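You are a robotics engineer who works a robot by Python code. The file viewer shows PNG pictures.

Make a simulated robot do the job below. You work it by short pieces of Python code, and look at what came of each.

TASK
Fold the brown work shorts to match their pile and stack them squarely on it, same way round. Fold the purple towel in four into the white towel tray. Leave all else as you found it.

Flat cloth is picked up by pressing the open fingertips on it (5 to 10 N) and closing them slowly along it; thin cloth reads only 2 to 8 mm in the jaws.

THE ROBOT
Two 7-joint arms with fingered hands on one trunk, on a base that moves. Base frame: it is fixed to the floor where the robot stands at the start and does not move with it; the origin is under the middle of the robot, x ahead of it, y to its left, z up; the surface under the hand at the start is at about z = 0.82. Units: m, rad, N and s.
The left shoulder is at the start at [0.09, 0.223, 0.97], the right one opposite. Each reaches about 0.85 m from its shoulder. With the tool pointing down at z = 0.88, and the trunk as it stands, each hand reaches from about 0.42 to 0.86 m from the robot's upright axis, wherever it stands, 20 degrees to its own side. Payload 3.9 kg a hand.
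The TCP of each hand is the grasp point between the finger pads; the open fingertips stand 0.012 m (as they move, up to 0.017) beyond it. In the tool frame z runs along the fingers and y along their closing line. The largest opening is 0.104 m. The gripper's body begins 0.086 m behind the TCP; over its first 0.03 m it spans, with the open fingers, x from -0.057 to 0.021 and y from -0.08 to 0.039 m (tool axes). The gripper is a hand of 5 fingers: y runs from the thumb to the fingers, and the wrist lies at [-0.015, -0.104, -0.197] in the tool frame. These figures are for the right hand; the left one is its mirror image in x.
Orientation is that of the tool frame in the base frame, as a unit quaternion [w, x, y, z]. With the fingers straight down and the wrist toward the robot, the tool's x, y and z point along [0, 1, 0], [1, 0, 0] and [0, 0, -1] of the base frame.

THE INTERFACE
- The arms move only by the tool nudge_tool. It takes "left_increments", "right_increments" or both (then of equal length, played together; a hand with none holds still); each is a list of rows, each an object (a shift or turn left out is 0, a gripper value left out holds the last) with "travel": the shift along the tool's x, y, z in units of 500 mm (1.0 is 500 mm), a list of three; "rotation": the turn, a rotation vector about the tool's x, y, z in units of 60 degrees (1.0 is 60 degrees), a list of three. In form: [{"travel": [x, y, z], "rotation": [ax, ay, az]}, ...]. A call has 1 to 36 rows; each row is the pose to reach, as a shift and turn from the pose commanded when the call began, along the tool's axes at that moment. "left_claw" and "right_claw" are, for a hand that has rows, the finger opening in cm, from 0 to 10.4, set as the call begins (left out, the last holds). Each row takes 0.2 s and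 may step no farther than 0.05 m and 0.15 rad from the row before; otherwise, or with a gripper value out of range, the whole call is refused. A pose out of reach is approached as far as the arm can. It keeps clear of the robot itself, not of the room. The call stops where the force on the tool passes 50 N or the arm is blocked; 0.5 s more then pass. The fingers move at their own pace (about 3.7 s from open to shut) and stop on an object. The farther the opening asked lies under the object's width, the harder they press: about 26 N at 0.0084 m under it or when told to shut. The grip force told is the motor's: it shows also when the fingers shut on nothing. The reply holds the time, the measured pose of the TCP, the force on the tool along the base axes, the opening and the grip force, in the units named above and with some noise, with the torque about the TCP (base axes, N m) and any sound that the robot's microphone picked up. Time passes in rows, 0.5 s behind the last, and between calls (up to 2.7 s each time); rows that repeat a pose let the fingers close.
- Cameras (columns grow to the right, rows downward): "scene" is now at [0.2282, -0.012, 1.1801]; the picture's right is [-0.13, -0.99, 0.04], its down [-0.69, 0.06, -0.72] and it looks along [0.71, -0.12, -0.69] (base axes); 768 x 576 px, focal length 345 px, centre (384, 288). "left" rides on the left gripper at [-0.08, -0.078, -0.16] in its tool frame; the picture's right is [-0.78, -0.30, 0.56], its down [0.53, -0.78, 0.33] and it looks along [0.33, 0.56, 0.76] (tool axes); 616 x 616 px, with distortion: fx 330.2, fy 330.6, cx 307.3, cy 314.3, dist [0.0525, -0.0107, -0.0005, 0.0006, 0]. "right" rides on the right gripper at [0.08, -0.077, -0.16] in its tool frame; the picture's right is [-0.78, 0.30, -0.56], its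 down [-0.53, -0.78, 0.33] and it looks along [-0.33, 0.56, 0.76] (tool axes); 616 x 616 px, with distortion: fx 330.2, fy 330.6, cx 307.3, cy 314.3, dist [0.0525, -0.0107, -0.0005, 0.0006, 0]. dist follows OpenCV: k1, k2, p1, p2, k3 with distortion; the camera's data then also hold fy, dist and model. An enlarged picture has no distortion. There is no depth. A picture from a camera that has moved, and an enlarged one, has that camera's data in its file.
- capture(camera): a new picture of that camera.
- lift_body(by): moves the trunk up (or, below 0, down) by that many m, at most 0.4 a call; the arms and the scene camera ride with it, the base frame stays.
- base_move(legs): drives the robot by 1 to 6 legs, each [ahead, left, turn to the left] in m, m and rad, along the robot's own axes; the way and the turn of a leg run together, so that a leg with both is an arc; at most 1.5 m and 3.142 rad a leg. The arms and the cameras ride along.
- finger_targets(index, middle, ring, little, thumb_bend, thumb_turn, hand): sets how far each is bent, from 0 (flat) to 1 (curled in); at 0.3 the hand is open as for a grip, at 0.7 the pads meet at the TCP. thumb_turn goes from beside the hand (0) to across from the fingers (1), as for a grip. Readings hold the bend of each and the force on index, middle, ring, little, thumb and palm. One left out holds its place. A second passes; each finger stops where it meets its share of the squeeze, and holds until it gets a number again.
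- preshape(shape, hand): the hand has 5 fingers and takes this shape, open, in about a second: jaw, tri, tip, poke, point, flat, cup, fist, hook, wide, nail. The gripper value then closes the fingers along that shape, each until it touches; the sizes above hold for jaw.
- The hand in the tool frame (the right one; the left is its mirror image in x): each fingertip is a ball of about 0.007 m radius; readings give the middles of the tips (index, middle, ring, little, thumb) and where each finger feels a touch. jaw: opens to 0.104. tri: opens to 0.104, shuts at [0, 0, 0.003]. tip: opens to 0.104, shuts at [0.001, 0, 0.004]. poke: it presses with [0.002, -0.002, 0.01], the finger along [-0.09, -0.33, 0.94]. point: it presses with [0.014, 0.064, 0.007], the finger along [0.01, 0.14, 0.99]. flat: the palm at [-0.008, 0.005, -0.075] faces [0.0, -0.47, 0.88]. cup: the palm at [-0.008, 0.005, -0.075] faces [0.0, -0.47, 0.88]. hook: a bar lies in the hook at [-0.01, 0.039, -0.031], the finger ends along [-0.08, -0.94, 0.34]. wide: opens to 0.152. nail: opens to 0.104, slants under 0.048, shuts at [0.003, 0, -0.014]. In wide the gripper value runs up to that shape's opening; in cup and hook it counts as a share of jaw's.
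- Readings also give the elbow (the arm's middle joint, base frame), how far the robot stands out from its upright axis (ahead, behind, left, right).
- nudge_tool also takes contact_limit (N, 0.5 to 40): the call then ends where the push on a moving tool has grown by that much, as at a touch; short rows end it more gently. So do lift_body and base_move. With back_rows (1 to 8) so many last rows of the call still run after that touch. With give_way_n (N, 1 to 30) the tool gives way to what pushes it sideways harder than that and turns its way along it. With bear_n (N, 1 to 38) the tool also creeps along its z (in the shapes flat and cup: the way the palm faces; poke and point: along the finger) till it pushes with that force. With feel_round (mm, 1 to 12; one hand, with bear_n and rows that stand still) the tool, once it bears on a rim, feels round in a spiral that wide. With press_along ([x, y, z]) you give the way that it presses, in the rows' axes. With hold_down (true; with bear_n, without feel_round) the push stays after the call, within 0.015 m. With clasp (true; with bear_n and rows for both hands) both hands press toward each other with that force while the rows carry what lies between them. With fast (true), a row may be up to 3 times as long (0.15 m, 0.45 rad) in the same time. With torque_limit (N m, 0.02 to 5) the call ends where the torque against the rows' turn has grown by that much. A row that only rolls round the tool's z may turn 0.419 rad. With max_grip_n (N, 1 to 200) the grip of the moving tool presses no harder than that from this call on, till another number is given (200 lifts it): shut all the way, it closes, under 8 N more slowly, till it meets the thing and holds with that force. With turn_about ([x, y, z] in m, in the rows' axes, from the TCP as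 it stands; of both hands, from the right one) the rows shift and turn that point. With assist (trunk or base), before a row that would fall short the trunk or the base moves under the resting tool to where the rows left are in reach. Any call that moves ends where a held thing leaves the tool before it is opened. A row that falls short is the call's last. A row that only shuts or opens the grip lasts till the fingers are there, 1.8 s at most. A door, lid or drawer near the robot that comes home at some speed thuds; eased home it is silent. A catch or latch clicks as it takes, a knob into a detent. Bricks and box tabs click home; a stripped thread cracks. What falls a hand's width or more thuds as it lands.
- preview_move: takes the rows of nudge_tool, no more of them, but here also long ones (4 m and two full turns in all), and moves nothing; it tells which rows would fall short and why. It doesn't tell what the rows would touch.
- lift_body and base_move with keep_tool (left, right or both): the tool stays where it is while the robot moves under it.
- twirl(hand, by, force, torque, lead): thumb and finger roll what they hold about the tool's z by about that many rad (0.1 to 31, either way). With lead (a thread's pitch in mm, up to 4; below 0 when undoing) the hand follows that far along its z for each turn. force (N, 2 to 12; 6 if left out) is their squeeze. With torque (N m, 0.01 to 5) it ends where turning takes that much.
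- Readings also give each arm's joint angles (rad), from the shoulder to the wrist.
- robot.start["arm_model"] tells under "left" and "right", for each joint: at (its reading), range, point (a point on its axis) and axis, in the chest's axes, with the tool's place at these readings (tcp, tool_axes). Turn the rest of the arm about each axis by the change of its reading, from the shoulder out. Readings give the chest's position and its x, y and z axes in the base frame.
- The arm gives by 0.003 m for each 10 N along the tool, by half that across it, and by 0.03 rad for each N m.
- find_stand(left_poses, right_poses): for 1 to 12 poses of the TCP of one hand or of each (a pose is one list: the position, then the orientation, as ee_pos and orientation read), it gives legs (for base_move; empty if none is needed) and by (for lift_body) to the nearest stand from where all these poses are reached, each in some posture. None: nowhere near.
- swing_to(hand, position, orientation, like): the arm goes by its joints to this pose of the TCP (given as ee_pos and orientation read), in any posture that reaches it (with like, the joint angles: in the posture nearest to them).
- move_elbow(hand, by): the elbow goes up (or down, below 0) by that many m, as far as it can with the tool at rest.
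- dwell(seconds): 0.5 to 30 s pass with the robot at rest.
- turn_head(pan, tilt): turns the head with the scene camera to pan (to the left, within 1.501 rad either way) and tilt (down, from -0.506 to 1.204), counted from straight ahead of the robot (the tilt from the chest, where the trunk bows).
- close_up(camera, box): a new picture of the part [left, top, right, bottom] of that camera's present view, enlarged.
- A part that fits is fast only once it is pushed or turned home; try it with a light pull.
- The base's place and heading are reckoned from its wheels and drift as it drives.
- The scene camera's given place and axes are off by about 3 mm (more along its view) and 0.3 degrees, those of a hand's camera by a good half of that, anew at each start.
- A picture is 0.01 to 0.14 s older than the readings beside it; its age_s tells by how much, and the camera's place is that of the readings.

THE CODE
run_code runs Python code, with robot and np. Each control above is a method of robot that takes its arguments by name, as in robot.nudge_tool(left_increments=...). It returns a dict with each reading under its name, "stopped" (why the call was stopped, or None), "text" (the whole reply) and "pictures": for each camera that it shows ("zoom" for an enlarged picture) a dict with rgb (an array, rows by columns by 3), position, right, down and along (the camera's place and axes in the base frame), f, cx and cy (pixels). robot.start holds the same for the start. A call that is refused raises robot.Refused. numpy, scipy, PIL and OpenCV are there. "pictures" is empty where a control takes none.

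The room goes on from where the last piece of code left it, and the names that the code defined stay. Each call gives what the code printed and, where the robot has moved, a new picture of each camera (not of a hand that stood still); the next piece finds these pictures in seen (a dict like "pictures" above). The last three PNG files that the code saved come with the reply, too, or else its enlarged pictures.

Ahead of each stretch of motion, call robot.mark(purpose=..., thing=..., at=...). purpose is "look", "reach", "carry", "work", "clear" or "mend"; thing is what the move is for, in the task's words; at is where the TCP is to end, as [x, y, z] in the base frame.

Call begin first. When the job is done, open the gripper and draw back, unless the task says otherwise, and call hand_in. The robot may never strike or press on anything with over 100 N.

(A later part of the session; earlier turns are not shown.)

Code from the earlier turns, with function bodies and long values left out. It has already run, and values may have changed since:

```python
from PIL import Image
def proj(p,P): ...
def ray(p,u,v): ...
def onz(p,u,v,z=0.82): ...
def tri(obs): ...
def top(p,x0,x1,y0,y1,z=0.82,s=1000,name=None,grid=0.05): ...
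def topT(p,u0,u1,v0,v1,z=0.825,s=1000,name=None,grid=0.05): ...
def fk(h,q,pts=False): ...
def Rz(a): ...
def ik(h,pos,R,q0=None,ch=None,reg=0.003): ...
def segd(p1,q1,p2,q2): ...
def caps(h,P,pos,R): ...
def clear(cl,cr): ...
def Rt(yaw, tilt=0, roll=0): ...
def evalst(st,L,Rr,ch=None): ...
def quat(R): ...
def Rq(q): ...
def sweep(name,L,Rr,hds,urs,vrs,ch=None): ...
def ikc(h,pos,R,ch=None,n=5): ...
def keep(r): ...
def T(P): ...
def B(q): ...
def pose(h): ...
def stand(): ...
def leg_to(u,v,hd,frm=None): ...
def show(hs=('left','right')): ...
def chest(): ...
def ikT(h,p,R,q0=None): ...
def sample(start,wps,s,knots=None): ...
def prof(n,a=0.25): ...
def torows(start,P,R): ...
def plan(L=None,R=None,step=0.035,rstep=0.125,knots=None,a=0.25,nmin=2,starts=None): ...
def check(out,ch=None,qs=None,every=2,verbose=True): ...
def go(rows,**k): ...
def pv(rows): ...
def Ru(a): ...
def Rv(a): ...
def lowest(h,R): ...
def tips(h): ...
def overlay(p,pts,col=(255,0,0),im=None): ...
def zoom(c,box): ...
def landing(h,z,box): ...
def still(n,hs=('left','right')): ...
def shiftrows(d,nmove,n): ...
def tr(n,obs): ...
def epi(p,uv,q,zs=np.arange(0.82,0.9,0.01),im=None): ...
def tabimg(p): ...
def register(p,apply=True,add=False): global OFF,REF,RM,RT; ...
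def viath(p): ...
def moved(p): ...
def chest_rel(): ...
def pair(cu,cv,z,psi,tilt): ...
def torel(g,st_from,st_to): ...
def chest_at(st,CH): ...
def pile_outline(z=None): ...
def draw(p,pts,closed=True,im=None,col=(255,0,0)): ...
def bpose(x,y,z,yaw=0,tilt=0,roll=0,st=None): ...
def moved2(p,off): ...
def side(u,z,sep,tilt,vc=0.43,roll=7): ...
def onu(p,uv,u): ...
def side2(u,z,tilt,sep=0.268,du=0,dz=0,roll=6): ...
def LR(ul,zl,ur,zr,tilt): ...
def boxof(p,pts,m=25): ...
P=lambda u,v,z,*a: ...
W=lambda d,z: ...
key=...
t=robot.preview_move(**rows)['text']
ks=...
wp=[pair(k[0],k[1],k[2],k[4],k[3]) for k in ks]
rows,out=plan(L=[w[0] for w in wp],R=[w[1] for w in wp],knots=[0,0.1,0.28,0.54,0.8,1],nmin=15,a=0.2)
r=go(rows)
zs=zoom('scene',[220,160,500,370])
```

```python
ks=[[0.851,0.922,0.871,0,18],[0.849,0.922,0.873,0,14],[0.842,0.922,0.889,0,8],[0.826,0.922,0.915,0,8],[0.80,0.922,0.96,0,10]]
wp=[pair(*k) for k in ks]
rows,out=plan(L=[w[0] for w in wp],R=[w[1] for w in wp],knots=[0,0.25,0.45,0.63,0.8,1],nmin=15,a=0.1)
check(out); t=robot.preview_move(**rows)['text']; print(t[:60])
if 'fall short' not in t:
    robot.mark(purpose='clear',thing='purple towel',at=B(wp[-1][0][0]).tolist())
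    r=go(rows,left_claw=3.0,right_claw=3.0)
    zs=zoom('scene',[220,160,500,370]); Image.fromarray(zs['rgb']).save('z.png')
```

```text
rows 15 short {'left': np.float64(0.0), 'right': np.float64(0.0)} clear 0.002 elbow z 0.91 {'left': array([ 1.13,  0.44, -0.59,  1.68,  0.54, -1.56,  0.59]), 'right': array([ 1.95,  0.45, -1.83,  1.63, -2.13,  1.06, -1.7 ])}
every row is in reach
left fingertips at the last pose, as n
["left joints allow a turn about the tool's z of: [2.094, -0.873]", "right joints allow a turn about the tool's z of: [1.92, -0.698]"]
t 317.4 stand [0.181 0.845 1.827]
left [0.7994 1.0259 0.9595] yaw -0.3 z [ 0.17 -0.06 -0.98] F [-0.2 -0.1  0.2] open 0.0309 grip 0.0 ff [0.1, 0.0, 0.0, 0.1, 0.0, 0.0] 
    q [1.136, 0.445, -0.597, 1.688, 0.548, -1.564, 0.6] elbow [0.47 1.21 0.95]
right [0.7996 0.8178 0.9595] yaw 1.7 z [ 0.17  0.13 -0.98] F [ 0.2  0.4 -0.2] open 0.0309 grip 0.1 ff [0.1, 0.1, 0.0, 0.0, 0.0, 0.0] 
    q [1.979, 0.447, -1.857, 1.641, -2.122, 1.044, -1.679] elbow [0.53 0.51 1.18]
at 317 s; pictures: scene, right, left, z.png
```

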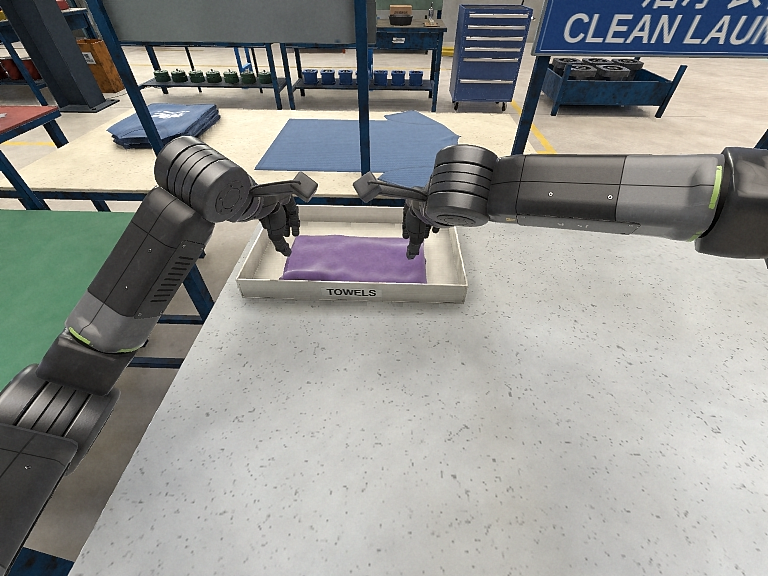

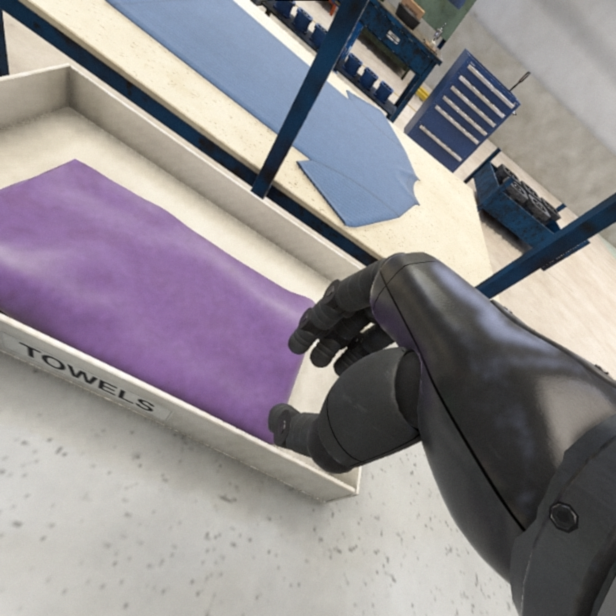

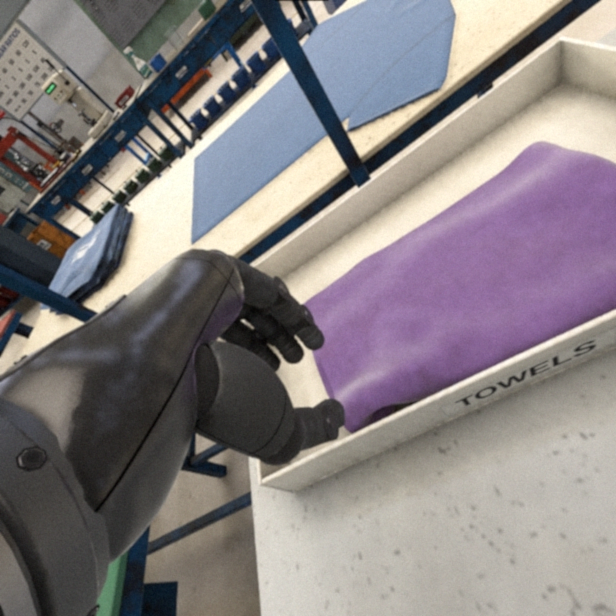

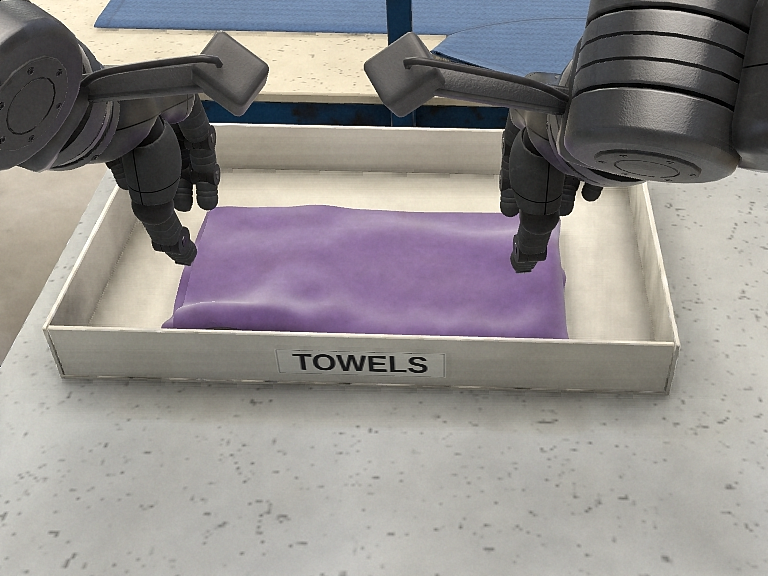

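```python
zl=zoom('left',[260,110,616,466]); zr=zoom('right',[0,130,356,486])
Image.fromarray(zl['rgb']).save('left.png'); Image.fromarray(zr['rgb']).save('right.png')
a=topT(zl,0.76,1.1,0.68,1.18,z=0.84,s=1300); b=topT(zr,0.76,1.1,0.68,1.18,z=0.84,s=1300); c=topT(zs,0.76,1.1,0.68,1.18,z=0.84,s=1300)
Image.fromarray(np.vstack([a,b,c])).save('t.png')
tr('farL',[(seen['right'],76,160),(zs,212,208)])
tr('farR',[(seen['left'],541,143),(zs,556,214)])
```

```text
farL [0.9851 1.0757 0.8366] [array([-0.2, -0.9]), array([0.5, 0.7])]
farR [0.9928 0.7787 0.8359] [array([0.2, 2.6]), array([ 1. , -2.7])]
at 317 s; pictures: left.png, right.png, t.png
```

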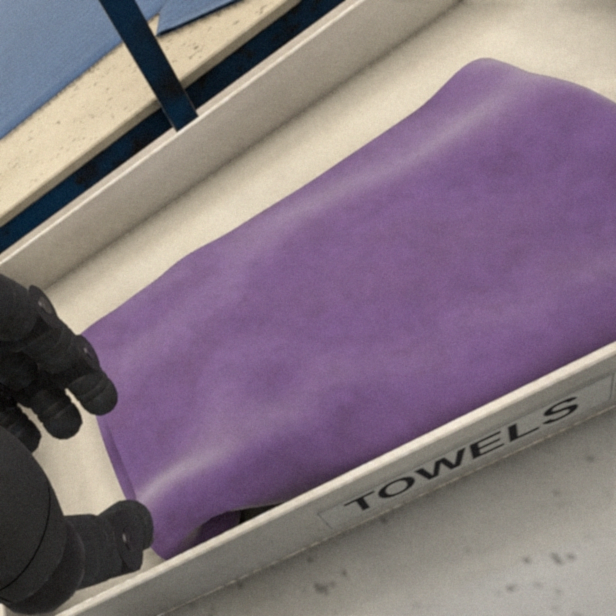

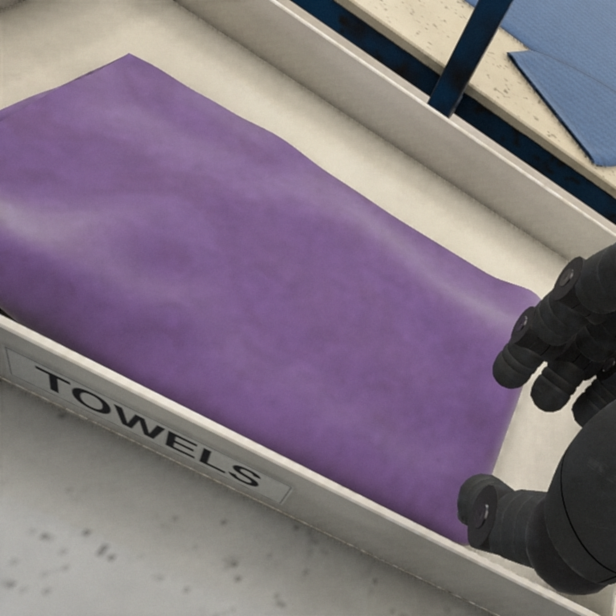

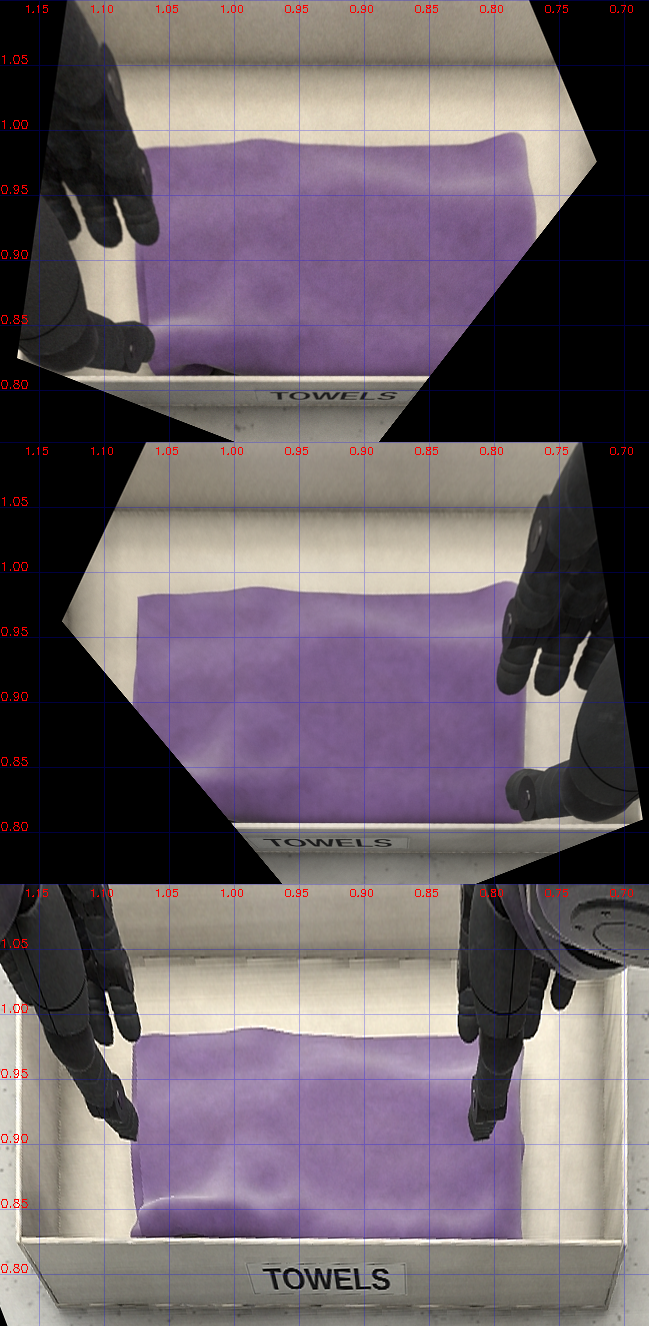

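```python
z1=zoom('left',[310,340,450,480]); z2=zoom('scene',[265,235,365,310])
Image.fromarray(z1['rgb']).save('left.png'); Image.fromarray(z2['rgb']).save('z.png')
tr('hump',[(zl,160,487),(zs,195,304)])
tr('hump2',[(zl,139,503),(zs,176,311)])
```

```text
hump [0.8417 1.0509 0.8521] [array([-6.7,  3.8]), array([5.5, 0.4])]
hump2 [0.8462 1.069  0.8405] [array([-5.9,  2.8]), array([4.7, 0.7])]
at 317 s; pictures: left.png, z.png
```

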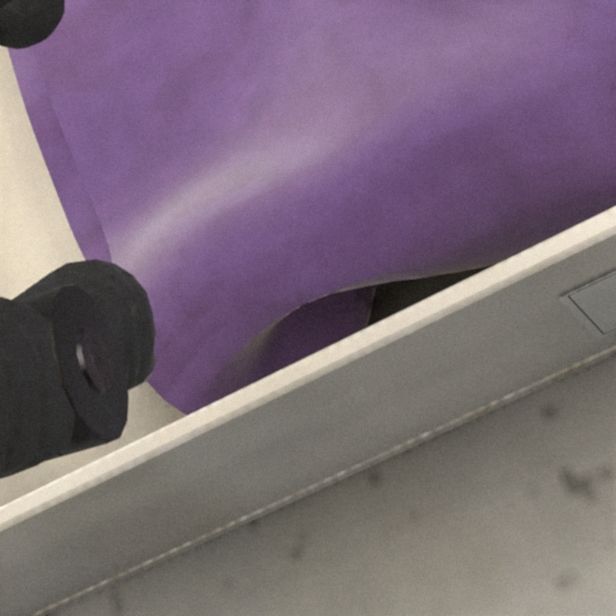

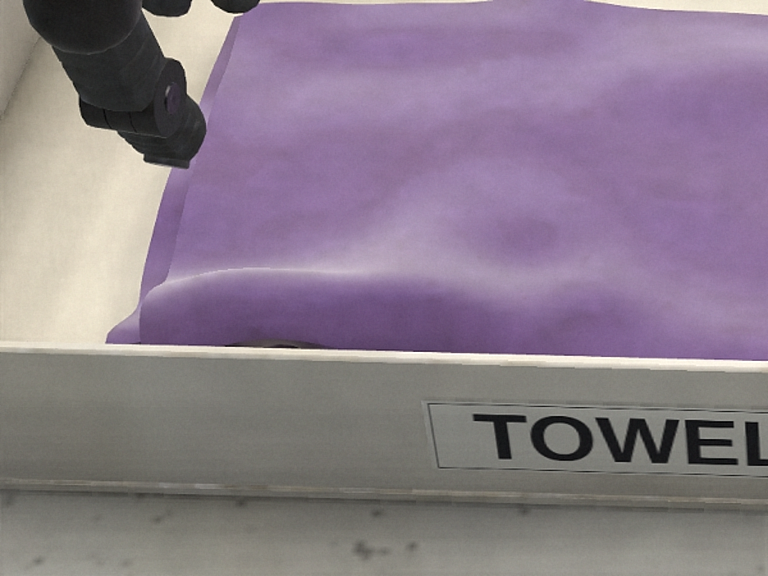

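```python
a=P(0.63,1.04,1.03,0,10,-4); b=P(0.63,0.66,1.03,-25,10,6)
rows,out=plan(L=[a],R=[b],nmin=10,a=0.3)
check(out); t=robot.preview_move(**rows)['text']; print(t[:60])
if 'fall short' not in t:
    robot.mark(purpose='clear',thing='purple towel',at=B(a[0]).tolist())
    r=go(rows,left_claw=8.0,right_claw=8.0)
    zs=zoom('scene',[220,160,500,370]); Image.fromarray(zs['rgb']).save('z.png')
    pr=robot.capture(camera='right')['pictures']['right']; print(proj(pr,B(np.array([[0.73,-0.22,0.87]]))))
```

```text
rows 10 short {'left': np.float64(0.0), 'right': np.float64(0.0)} clear 0.005 elbow z 0.95 {'left': array([ 1.17,  0.66, -0.49,  2.28,  0.85, -1.98,  0.91]), 'right': array([ 2.3 ,  0.87, -1.83,  2.32, -1.94,  1.63, -1.25])}
every row is in reach
left fingertips at the last pose, as n
["left joints allow a turn about the tool's z of: [4.014, -2.269]", "right joints allow a turn about the tool's z of: [4.887, -1.222]"]
t 319.8 stand [0.181 0.845 1.827]
left [0.6293 1.039  1.0289] yaw 0.2 z [ 0.18 -0.06 -0.98] F [-0.1 -0.   0.3] open 0.0808 grip 0.1 ff [0.1, 0.0, 0.0, 0.2, 0.0, 0.0] 
    q [1.278, 0.784, -0.651, 2.293, 0.934, -1.854, 1.025] elbow [0.43 1.3  1.02]
right [0.6301 0.6599 1.0296] yaw -24.9 z [ 0.2   0.02 -0.98] F [ 0.   0.3 -0.2] open 0.0807 grip 0.0 ff [0.0, 0.1, 0.0, 0.0, 0.0, 0.1] 
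    q [2.302, 0.871, -1.831, 2.321, -1.944, 1.625, -1.251] elbow [0.42 0.39 1.22]
[[575.5722 386.5355]]
at 320 s; pictures: scene, right, left, z.png
```

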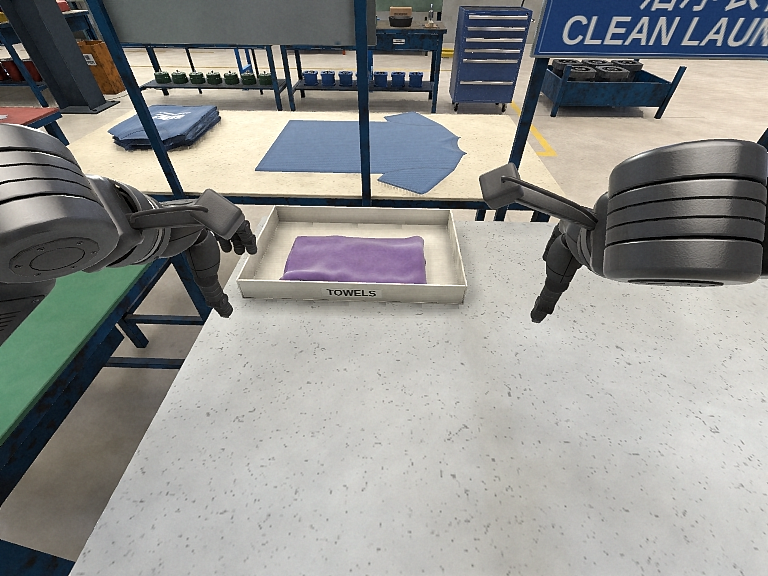

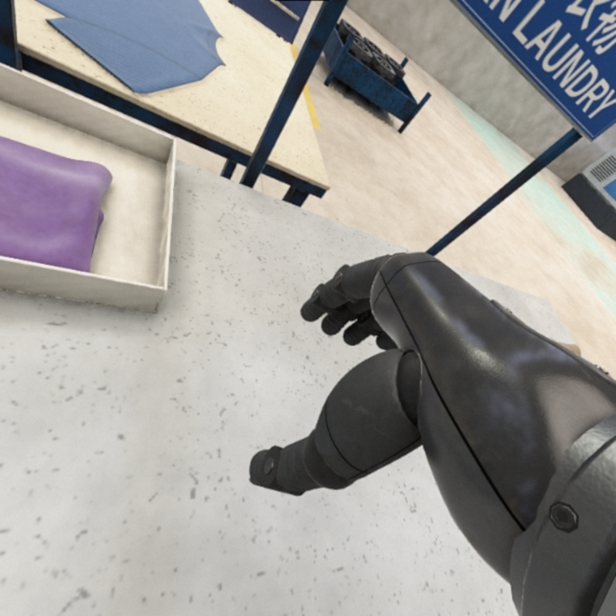

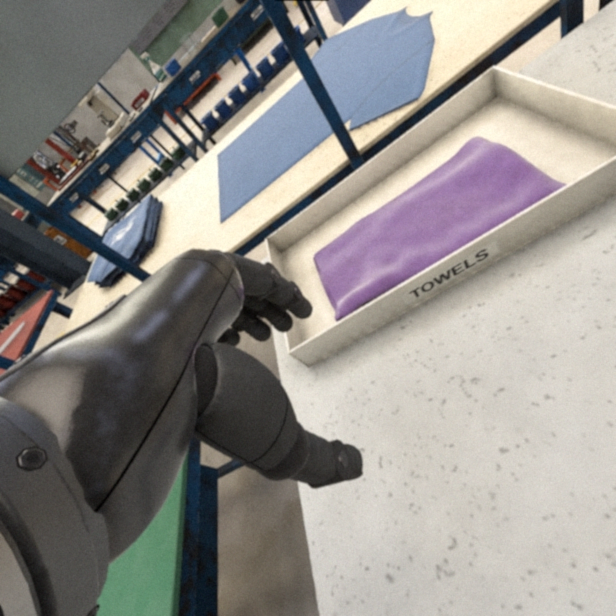

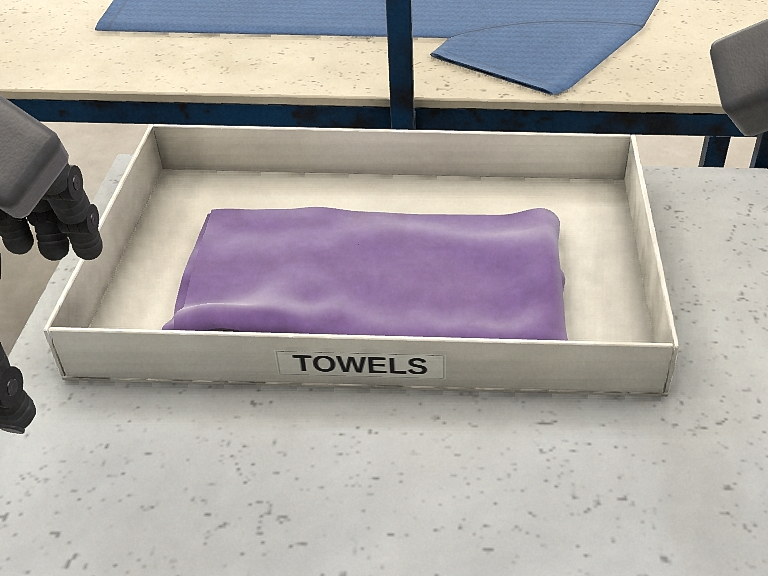

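Request:
hand_in()

```text
Handed in.
```

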